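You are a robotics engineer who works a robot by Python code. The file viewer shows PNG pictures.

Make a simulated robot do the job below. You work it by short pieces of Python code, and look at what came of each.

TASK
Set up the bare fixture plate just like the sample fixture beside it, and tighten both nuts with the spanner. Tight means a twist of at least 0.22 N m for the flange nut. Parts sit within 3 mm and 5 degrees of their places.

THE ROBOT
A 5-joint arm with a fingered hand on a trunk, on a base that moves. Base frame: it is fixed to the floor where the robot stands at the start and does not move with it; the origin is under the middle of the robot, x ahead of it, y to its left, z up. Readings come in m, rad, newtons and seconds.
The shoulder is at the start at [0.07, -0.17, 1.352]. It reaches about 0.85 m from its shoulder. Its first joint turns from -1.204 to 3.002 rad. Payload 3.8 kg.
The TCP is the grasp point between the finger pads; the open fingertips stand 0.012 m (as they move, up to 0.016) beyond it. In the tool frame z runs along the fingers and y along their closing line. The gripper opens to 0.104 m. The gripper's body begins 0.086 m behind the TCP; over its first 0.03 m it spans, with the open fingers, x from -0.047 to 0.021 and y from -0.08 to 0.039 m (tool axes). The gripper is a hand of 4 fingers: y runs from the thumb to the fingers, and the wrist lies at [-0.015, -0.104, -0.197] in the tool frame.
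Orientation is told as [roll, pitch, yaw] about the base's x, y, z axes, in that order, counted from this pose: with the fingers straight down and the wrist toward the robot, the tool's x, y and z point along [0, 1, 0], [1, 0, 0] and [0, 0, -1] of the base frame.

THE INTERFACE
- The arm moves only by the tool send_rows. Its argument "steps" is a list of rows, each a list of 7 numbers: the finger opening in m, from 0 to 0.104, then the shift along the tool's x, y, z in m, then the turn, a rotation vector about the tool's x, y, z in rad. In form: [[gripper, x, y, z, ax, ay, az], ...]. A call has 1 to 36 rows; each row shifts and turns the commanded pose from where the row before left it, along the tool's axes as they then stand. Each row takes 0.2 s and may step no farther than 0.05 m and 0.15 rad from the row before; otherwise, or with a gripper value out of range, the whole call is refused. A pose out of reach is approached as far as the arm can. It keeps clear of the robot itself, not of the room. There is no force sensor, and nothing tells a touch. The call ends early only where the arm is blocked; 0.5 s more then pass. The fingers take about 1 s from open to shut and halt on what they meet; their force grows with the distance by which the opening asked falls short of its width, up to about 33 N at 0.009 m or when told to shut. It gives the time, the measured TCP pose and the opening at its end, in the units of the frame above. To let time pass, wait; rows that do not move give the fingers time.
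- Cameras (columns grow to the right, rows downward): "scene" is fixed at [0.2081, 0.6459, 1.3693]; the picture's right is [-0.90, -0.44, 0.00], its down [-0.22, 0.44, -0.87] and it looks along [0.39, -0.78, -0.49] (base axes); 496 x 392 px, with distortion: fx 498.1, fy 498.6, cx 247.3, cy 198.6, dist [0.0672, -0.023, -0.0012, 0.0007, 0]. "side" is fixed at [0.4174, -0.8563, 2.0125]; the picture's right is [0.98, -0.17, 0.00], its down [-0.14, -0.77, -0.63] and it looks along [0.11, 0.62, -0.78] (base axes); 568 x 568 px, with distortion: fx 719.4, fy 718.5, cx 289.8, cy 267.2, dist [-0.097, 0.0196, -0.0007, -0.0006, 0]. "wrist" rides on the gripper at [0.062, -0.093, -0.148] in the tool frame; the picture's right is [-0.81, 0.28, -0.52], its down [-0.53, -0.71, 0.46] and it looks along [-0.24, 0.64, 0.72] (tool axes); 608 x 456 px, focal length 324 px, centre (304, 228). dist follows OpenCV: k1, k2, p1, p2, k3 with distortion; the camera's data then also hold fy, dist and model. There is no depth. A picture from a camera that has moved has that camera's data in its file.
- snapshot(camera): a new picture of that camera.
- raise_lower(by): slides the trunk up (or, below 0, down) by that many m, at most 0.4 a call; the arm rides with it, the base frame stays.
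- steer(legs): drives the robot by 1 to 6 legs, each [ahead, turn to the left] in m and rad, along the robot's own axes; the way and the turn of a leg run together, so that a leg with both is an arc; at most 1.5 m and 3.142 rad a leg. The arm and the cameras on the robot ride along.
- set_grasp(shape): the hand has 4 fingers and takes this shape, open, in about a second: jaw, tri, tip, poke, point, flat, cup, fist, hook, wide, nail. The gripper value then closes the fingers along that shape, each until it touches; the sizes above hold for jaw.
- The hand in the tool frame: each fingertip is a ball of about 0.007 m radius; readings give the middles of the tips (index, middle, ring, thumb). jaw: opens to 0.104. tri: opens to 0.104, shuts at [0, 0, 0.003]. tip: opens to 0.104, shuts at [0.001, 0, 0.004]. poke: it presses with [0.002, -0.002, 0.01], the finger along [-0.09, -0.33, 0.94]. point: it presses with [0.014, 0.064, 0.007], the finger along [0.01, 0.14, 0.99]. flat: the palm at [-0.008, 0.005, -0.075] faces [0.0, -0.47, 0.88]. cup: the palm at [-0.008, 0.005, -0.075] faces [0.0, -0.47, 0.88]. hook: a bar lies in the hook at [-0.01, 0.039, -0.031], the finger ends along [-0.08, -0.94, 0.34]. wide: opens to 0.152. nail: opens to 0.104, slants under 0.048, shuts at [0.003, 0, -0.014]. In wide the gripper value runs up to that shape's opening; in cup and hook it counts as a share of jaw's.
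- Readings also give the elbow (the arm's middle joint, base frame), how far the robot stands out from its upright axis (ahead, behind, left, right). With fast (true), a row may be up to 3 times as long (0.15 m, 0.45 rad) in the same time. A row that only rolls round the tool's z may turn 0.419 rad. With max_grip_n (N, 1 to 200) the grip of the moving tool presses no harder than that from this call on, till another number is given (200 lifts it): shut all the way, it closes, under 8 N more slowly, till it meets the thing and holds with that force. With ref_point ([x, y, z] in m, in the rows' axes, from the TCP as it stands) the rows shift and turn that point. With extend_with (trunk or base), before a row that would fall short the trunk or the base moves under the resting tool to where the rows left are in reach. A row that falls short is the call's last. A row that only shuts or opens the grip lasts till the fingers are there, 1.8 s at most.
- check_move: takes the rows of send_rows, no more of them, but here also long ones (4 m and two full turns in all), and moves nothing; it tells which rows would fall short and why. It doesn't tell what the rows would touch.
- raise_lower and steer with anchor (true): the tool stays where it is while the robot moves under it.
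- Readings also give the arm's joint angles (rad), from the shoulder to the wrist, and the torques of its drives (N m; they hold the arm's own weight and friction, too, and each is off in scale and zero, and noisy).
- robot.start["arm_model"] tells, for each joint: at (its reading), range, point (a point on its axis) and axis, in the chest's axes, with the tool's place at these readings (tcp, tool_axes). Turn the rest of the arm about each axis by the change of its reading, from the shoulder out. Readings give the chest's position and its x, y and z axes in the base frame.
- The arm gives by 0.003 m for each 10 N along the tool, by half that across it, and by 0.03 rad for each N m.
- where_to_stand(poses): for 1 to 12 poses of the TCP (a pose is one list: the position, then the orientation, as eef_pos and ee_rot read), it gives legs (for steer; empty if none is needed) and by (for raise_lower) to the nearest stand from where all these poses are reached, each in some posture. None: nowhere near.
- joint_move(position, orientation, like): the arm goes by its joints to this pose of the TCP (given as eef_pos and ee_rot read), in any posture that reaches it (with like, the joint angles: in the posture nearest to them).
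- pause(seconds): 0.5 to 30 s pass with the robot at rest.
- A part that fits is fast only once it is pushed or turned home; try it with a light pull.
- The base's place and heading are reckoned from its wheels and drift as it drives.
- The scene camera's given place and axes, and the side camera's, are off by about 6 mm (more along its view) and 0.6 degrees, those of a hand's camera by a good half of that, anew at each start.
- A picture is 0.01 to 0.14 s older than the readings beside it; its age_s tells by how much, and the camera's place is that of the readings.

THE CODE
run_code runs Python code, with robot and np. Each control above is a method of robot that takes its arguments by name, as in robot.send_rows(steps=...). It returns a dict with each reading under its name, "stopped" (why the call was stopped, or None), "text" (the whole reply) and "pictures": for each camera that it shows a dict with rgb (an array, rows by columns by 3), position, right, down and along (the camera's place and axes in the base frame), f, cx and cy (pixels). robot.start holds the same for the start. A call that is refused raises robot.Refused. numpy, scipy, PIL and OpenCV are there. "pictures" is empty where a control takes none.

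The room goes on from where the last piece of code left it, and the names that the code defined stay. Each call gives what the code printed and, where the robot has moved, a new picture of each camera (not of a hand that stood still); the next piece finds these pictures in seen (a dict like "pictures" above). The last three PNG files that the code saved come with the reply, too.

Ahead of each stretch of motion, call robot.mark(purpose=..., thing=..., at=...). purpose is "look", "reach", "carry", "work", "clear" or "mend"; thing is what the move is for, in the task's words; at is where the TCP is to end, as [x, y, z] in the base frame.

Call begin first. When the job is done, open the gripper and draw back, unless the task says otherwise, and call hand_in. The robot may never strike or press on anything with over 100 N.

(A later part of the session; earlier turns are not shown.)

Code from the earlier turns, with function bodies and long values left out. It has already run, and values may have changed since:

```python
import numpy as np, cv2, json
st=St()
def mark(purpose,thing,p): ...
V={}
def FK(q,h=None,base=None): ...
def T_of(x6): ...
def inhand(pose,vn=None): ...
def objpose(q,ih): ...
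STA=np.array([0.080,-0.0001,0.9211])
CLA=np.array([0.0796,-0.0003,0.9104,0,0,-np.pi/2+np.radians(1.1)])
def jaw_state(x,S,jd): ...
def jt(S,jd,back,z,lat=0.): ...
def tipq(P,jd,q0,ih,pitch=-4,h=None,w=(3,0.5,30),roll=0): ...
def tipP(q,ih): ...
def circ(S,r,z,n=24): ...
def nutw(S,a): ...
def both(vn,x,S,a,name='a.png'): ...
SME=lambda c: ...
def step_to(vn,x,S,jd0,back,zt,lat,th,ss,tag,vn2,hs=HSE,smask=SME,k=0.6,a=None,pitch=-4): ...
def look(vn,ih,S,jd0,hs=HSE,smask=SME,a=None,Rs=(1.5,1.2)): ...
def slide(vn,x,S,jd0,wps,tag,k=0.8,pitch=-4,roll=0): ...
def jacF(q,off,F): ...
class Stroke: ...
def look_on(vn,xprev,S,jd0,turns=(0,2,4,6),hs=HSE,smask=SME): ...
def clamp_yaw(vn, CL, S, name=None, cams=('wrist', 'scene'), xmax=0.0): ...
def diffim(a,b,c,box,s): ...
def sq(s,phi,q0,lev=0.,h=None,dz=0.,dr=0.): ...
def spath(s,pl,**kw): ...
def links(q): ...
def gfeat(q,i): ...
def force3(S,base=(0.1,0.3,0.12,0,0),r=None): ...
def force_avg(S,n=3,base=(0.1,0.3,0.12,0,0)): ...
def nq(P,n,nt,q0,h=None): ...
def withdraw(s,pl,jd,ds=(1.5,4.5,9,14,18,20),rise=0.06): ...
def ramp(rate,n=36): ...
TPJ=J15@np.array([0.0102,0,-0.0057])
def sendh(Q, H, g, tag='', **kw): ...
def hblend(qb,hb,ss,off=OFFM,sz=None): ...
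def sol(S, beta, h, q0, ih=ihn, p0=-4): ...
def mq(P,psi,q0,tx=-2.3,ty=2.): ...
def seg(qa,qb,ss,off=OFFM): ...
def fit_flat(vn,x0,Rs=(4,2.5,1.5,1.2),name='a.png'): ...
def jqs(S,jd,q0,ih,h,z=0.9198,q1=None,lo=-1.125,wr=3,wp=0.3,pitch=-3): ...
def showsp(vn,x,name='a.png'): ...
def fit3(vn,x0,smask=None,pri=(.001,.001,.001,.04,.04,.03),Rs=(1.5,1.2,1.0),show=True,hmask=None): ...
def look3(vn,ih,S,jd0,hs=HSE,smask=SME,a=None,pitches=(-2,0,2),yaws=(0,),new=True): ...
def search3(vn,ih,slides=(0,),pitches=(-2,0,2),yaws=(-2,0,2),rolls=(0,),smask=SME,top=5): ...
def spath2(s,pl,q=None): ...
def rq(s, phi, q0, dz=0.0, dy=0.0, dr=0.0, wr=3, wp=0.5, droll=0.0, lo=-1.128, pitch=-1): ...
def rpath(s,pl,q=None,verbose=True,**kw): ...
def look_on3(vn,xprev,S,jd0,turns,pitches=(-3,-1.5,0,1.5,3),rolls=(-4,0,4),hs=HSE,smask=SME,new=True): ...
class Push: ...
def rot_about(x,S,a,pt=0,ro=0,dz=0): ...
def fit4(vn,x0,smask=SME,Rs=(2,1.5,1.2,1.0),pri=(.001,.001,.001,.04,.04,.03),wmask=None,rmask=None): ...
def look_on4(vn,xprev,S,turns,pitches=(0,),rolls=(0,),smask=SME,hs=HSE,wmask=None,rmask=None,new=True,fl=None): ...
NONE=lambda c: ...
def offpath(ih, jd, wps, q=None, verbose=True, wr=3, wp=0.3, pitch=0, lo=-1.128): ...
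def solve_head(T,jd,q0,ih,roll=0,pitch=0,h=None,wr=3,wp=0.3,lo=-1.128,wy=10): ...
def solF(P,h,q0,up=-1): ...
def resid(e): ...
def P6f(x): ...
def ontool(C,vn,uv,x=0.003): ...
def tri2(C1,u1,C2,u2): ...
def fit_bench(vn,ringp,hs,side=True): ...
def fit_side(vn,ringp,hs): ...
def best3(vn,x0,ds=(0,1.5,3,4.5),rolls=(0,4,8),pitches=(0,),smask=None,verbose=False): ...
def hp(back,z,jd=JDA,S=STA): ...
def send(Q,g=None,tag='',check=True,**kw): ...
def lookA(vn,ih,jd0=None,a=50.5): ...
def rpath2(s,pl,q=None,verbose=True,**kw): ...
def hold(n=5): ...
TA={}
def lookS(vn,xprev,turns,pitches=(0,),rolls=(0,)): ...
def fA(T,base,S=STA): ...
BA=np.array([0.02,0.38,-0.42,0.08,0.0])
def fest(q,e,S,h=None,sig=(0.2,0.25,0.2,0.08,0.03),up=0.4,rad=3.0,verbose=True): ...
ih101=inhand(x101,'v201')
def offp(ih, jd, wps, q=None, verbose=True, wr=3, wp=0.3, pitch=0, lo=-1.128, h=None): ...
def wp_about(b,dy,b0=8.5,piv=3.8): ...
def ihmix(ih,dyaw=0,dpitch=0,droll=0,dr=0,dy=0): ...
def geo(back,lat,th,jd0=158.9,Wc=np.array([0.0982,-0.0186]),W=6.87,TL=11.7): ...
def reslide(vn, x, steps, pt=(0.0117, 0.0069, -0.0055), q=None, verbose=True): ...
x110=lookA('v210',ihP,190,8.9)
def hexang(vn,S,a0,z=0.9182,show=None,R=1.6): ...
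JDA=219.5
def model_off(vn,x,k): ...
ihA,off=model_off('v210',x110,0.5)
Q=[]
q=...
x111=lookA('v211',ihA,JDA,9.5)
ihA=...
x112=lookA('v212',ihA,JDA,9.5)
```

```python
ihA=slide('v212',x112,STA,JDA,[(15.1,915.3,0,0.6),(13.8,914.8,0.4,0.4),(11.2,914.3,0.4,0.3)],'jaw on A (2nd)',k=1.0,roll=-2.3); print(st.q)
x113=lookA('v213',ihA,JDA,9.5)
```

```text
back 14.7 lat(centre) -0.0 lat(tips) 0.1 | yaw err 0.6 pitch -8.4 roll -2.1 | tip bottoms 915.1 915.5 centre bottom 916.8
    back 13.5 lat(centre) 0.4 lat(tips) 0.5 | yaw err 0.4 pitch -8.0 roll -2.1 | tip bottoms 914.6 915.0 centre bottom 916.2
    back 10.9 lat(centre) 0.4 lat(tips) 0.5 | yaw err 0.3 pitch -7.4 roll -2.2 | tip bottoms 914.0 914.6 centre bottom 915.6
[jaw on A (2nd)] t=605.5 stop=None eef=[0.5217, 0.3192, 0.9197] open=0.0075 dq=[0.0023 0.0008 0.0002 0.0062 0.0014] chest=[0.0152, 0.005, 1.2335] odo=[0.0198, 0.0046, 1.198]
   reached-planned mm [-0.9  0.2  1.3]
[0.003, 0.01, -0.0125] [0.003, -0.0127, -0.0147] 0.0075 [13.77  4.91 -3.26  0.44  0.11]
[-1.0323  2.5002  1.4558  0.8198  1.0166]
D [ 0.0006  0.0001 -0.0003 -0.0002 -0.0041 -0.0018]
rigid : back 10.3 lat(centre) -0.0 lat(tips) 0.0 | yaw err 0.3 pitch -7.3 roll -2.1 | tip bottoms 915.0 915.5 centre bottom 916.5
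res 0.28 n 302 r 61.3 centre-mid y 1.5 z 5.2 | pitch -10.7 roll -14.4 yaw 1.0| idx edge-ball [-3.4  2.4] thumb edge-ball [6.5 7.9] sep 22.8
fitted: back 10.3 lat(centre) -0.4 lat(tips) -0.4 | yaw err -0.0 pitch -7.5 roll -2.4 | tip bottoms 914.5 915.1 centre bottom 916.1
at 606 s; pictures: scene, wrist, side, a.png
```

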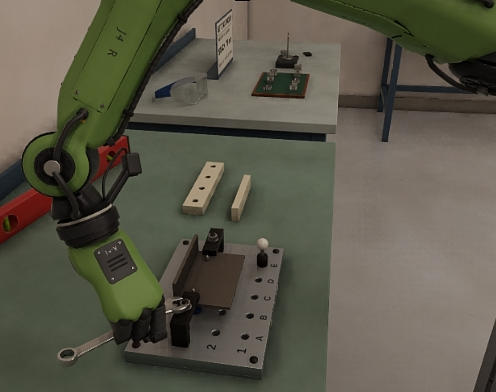

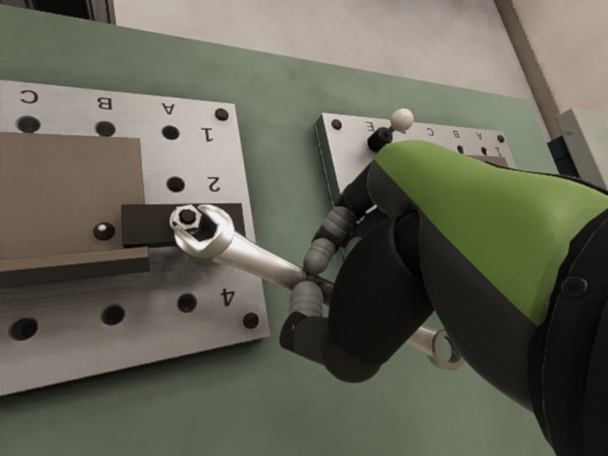

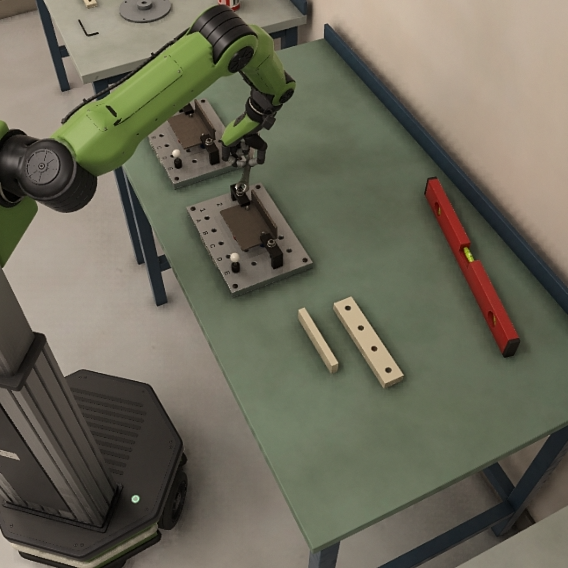

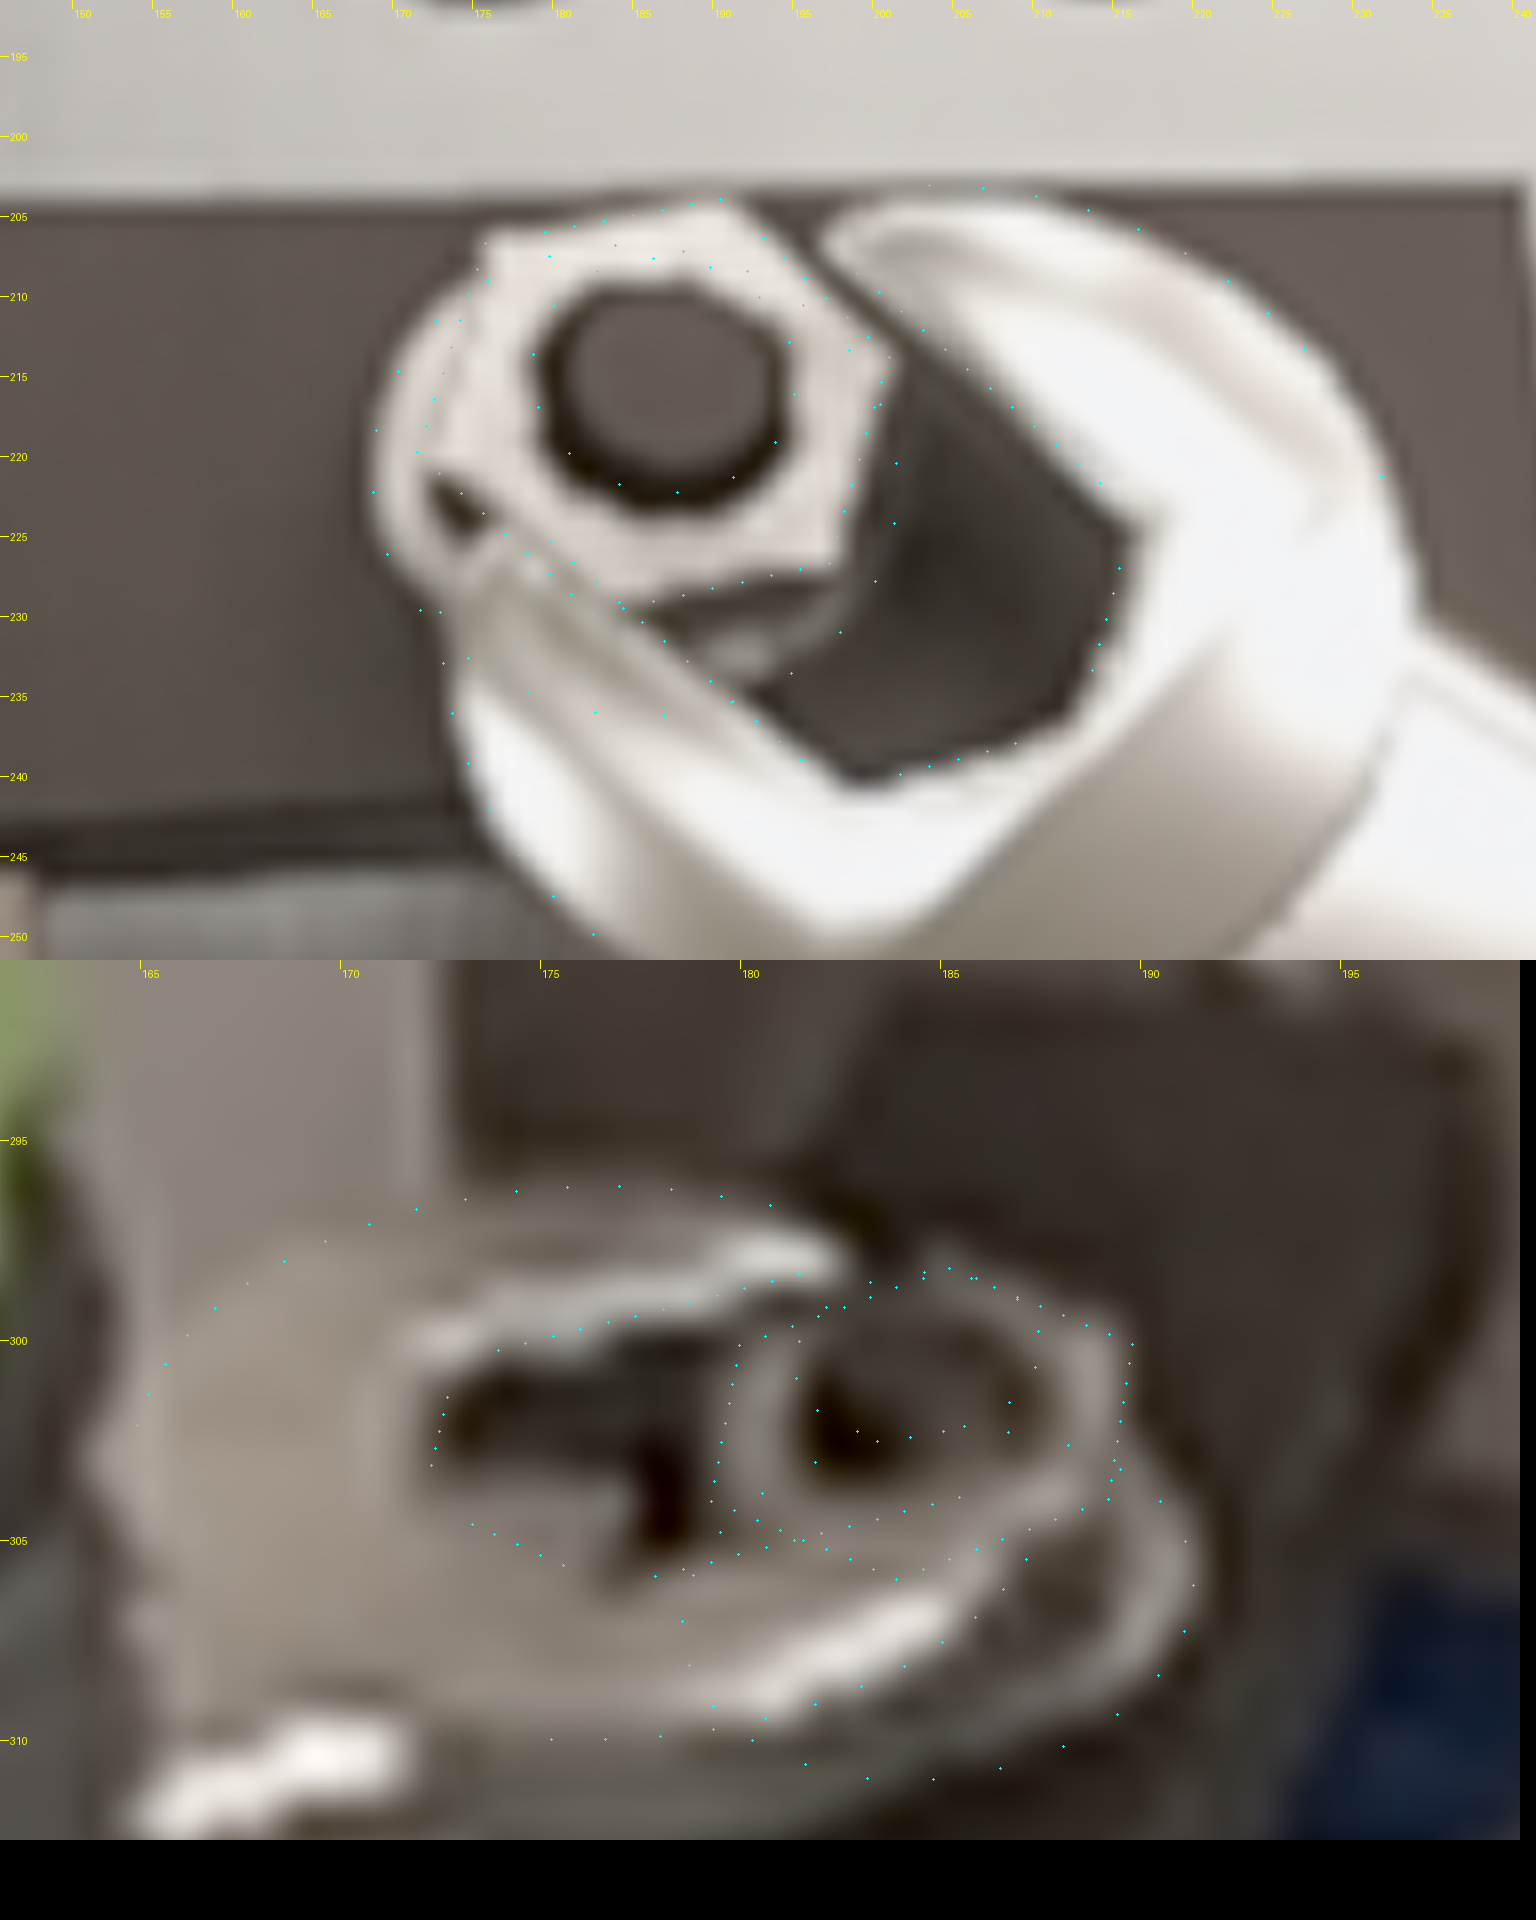

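```python
ihA=slide('v213',x113,STA,JDA,[(8,914.1,-0.2,0),(4.8,913.4,-0.1,0),(2.2,912.6,0,0),(1.1,911.0,0,-0.3),(1.1,909.5,0,-0.6)],'jaw home A (2nd)',k=1.0,roll=-4.5); print(st.q)
x114=lookA('v214',ihA,JDA,9.5)
```

```text
back 7.6 lat(centre) -0.1 lat(tips) -0.1 | yaw err -0.0 pitch -9.5 roll -4.3 | tip bottoms 913.6 914.6 centre bottom 915.8
    back 4.4 lat(centre) 0.0 lat(tips) 0.0 | yaw err -0.0 pitch -8.6 roll -4.3 | tip bottoms 912.9 913.9 centre bottom 914.9
    back 1.9 lat(centre) 0.1 lat(tips) 0.1 | yaw err -0.0 pitch -8.0 roll -4.3 | tip bottoms 912.1 913.1 centre bottom 914.0
    back 0.8 lat(centre) 0.2 lat(tips) 0.1 | yaw err -0.3 pitch -8.0 roll -4.3 | tip bottoms 910.5 911.5 centre bottom 912.4
    back 0.7 lat(centre) 0.2 lat(tips) 0.1 | yaw err -0.6 pitch -8.3 roll -4.3 | tip bottoms 909.0 910.0 centre bottom 911.0
[jaw home A (2nd)] t=606.8 stop=None eef=[0.5168, 0.3112, 0.9144] open=0.0075 dq=[ 0.0011  0.0013  0.0044 -0.0061  0.0037] chest=[0.0152, 0.0052, 1.2335] odo=[0.0198, 0.0046, 1.198]
   reached-planned mm [-0.7  0.6 -0.2]
[0.003, 0.01, -0.0125] [0.003, -0.0127, -0.0147] 0.0075 [14.45  4.33 -2.55  0.42  0.1 ]
[-1.0151  2.4577  1.4996  0.7881  0.9873]
D [ 0.0003  0.0003 -0.      0.0005 -0.0036 -0.0018]
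rigid : back 1.1 lat(centre) -0.5 lat(tips) -0.7 | yaw err -0.8 pitch -8.5 roll -4.1 | tip bottoms 907.4 908.4 centre bottom 909.4
res 0.24 n 303 r 60.7 centre-mid y 1.3 z 4.4 | pitch -7.7 roll -13.2 yaw -0.0| idx edge-ball [-3.6  1.7] thumb edge-ball [6.2 7. ] sep 22.8
fitted: back 1.3 lat(centre) -0.0 lat(tips) -0.1 | yaw err -0.3 pitch -5.8 roll -2.2 | tip bottoms 912.4 912.9 centre bottom 913.7
at 607 s; pictures: scene, wrist, side, a.png
```

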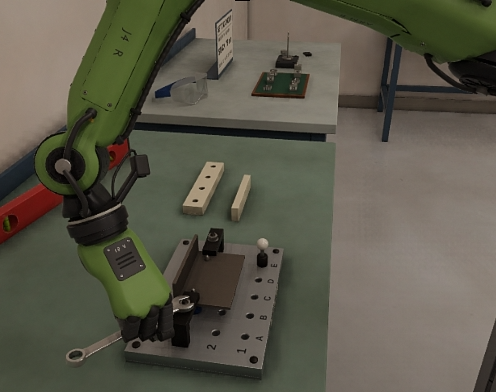

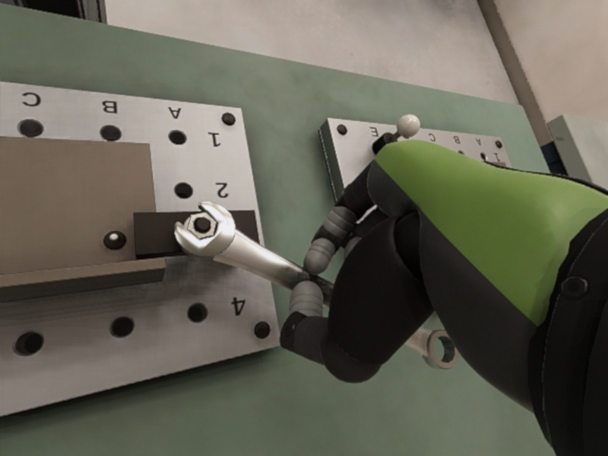

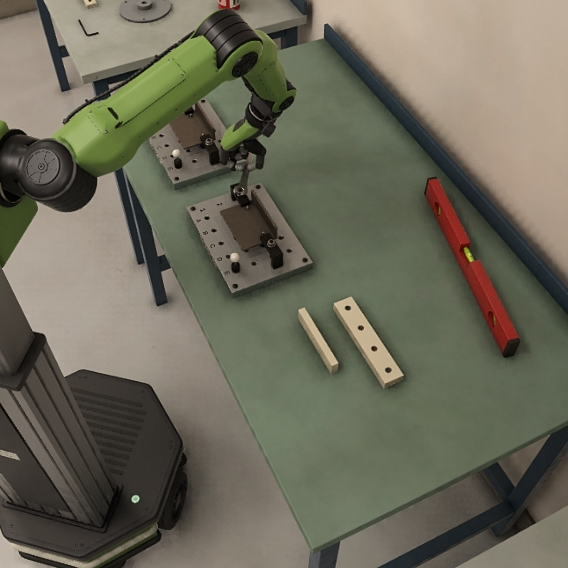

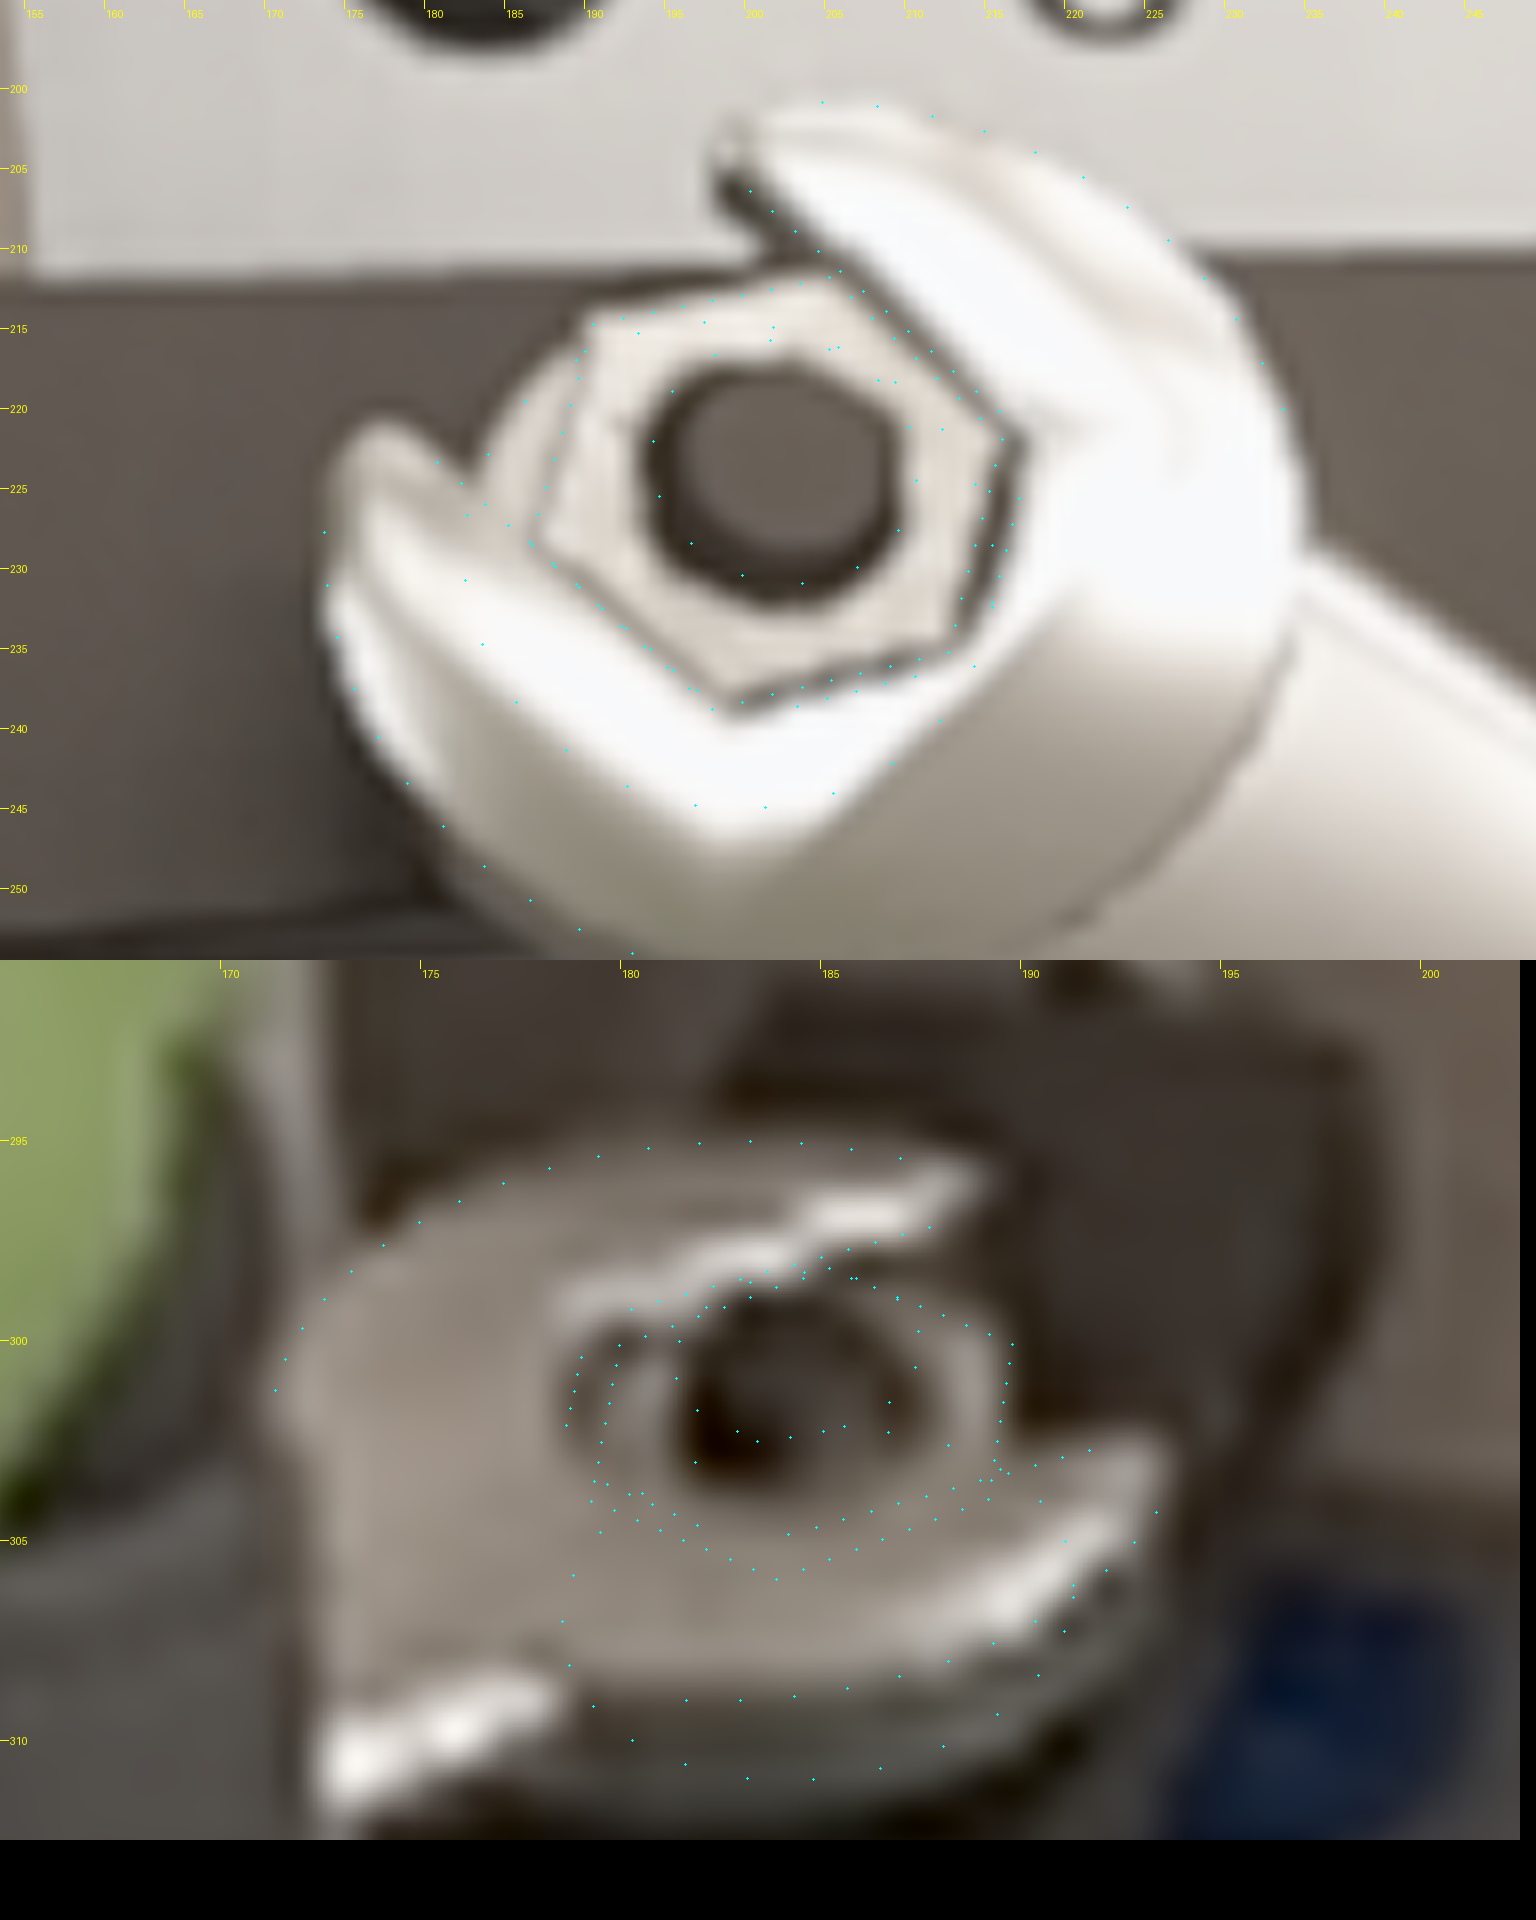

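```python
sB=Stroke('v214',x114,STA)
Qall=rpath2(sB,[(0.4,-1,0,0,-2.5),(1.0,-2.3,0,0,-5),(6,-2.6,0,0,-6.5),(12,-2.4,0,0,-8),(20,-1.5,0,0.3,-8.5),(30,-0.3,0,0.6,-8.5),(40,0,0,1,-8.5),(50,0.5,0,1,-9),(58,2,0,1,-10)])
mark('work','tighten the nut at A3 with the spanner',FK(Qall[-2])[0])
send(Qall[:2],0.0,tag='A take up 2')
TA[5]=hold(5)
x115=lookA('v215',inhand(x114,'v214'),JDA,9.5)
```

```text
(0.4, -1, 0, 0, -2.5) [-0.972  2.406  1.551  0.731  0.939] pitch,roll [-9.  -4.5] pinch z 928.4
(1.0, -2.3, 0, 0, -5) [-0.93   2.347  1.599  0.677  0.886] pitch,roll [-12.6  -6.9] pinch z 931.4
(6, -2.6, 0, 0, -6.5) [-0.907  2.297  1.614  0.643  0.923] pitch,roll [-13.4  -8.5] pinch z 932.2
(12, -2.4, 0, 0, -8) [-0.888  2.248  1.619  0.617  0.981] pitch,roll [-13. -10.] pinch z 932.5
(20, -1.5, 0, 0.3, -8.5) [-0.886  2.215  1.603  0.606  1.096] pitch,roll [-10.4 -10.7] pinch z 930.9
(30, -0.3, 0, 0.6, -8.5) [-0.889  2.176  1.576  0.604  1.249] pitch,roll [ -6.2 -10.8] pinch z 927.9
(40, 0, 0, 1, -8.5) [-0.888  2.124  1.557  0.597  1.393] pitch,roll [ -1.8 -10.9] pinch z 923.6
(50, 0.5, 0, 1, -9) [-0.876  2.049  1.548  0.586  1.523] pitch,roll [  3.1 -11.4] pinch z 919.1
(58, 2, 0, 1, -10) [-0.852  1.965  1.548  0.577  1.614] pitch,roll [  7.8 -12.4] pinch z 916.0
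[A take up 2] t=607.7 stop=None eef=[0.5176, 0.3113, 0.9219] open=0.0075 dq=[-0.0041  0.0022  0.0027 -0.0075  0.0014] chest=[0.0165, 0.0053, 1.2363] odo=[0.0198, 0.0047, 1.198]
   reached-planned mm [-0.6 -0.3  0.9]
resid mean [-0.7   0.15  0.16  0.33  0.05] sd [0.2  0.35 0.18 0.18 0.04]
D [ 0.0006  0.0003 -0.0004  0.0009 -0.0026 -0.0021]
rigid : back 1.2 lat(centre) -0.2 lat(tips) -0.4 | yaw err -1.2 pitch -12.8 roll -6.7 | tip bottoms 909.5 911.1 centre bottom 912.6
res 0.28 n 311 r 60.3 centre-mid y 1.1 z 5.7 | pitch -6.0 roll -9.5 yaw -0.7| idx edge-ball [-4.2  2.8] thumb edge-ball [6.3 8.6] sep 23.8
fitted: back 1.4 lat(centre) 0.1 lat(tips) 0.0 | yaw err -0.8 pitch -12.0 roll -2.7 | tip bottoms 911.4 912.0 centre bottom 913.8
at 609 s; pictures: scene, wrist, side, a.png
```

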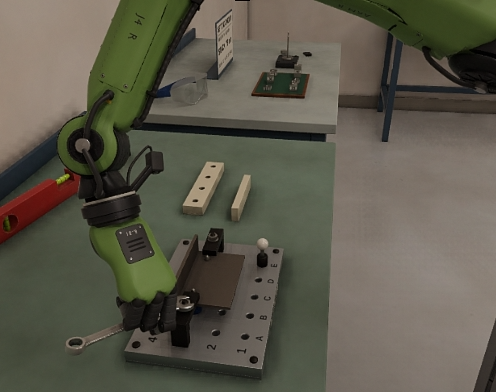

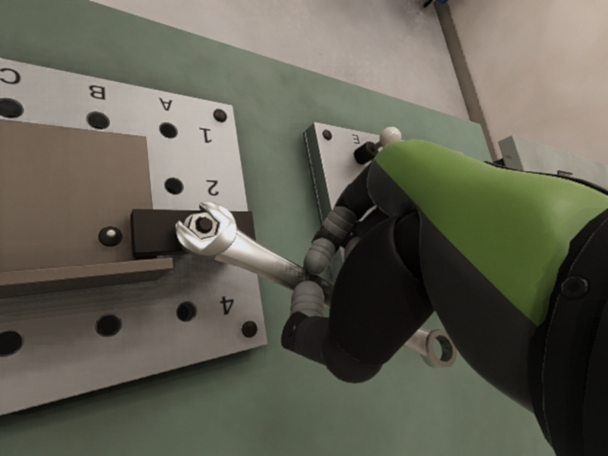

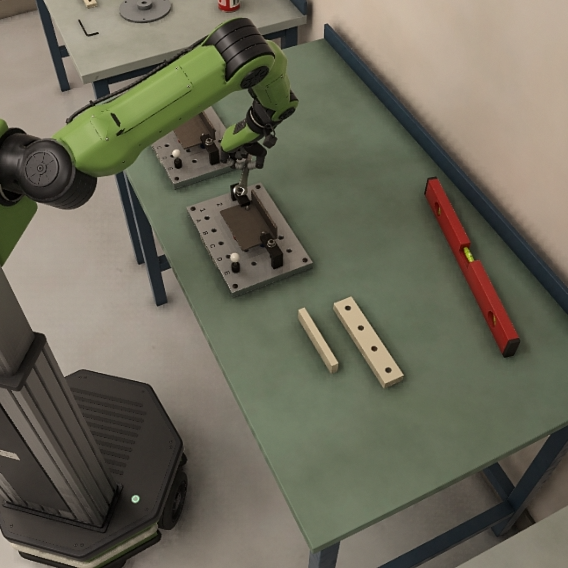

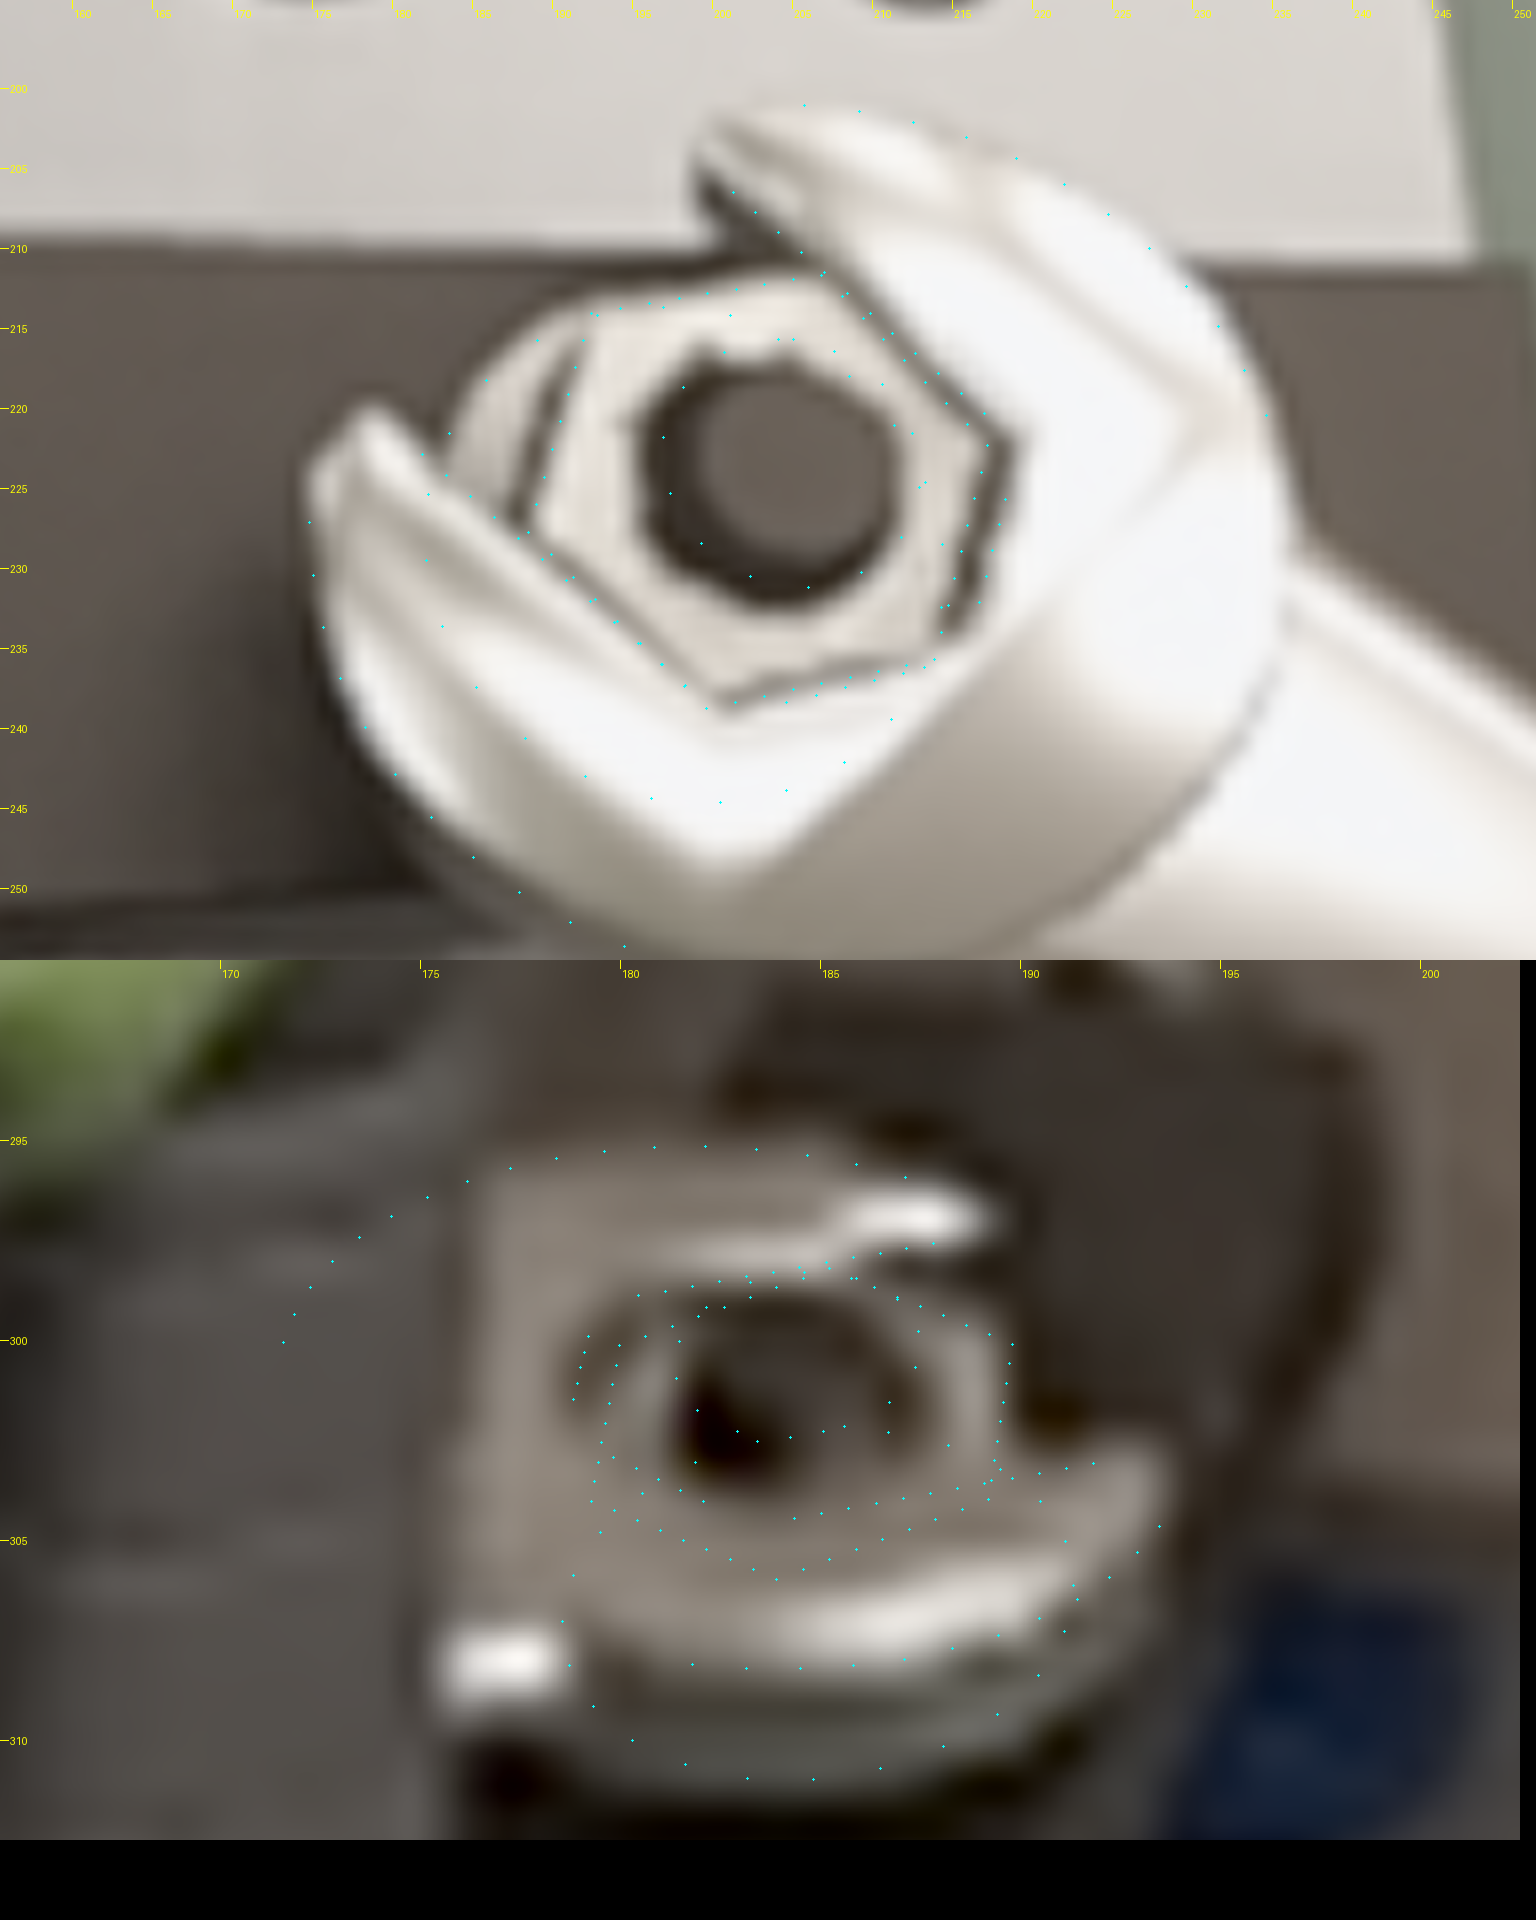

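```python
sB2=Stroke('v215',x115,STA)
Q=rpath2(sB2,[(1.5,0,0,0.3,-0.5),(5,-0.3,0,0.6,-1.5),(10,-0.3,0,0.8,-2.7),(15,0,0,1.0,-3.5),(20,0.3,0,1.2,-4)])
send(Q,0.0,tag='A turn 4'); print(st.r['fingertips'][0],st.r['fingertips'][3])
TA[6]=hold(5)
x116=lookS('v216',x115,(16,18,20),(0,2,4),(-3,0))
clamp_yaw('v216',CLA,STA); hexang('v216',STA,look_on4.jd-148.5)
fest(V['v216']['qr'],TA[6].mean(0)-BA,STA,V['v216']['h'])
```

```text
(1.5, 0, 0, 0.3, -0.5) [-0.931  2.337  1.601  0.665  0.901] pitch,roll [-11.8  -3. ] pinch z 932.1
(5, -0.3, 0, 0.6, -1.5) [-0.915  2.303  1.612  0.639  0.928] pitch,roll [-12.4  -4. ] pinch z 932.7
(10, -0.3, 0, 0.8, -2.7) [-0.899  2.263  1.617  0.615  0.976] pitch,roll [-12.2  -5.3] pinch z 932.9
(15, 0, 0, 1.0, -3.5) [-0.891  2.232  1.614  0.6    1.036] pitch,roll [-11.3  -6.1] pinch z 932.4
(20, 0.3, 0, 1.2, -4) [-0.887  2.207  1.606  0.591  1.104] pitch,roll [-9.8 -6.7] pinch z 931.4
[A turn 4] t=610.7 stop=None eef=[0.5361, 0.2998, 0.9202] open=0.0082 dq=[0.0019 0.0031 0.0006 0.0076 0.0012] chest=[0.0152, 0.0059, 1.2348] odo=[0.0198, 0.0046, 1.198]
   reached-planned mm [-1.5  0.8 -0.1]
[0.0031, 0.0108, -0.0125] [0.0025, -0.0121, -0.0156]
resid mean [-0.38 -0.22 -1.54 -0.46 -0.07] sd [0.11 0.18 0.11 0.02 0.02]
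D [-0.0001  0.0005 -0.0001  0.0004 -0.0044 -0.0045]
res 0.21 n 308 r 59.9 centre-mid y 2.3 z 4.8 | pitch -6.5 roll -3.4 yaw -2.0| idx edge-ball [-2.6  2.9] thumb edge-ball [7.2 6.7] sep 23.1
jaw dir 200.1 back 1.8 lat(centre) -0.1 lat(tips) -0.1 | yaw err 0.0 pitch -11.8 roll -0.7 | tip bottoms 911.6 911.8 centre bottom 913.8
v216 ['wrist yaw off -1.59 (res 0.18 n 25) shift [0.2 0.3]', 'scene yaw off -1.48 (res 0.12 n 51) shift [0.7 0.9]']
v216 offset [ 0.38 -0.45] flats 52.0 af 13.38 [ 36.  85.  92.  63.   7. -39.]
e [-0.4  -0.6  -1.12 -0.54 -0.07] F [ 4.13  0.75 -0.25] +- [0.8  0.4  0.35] r 59.7 twist 0.246 +- 0.048 misfit [-0.09  0.01  0.17 -0.09  0.01]
at 612 s; pictures: scene, wrist, side, a.png, b.png
```

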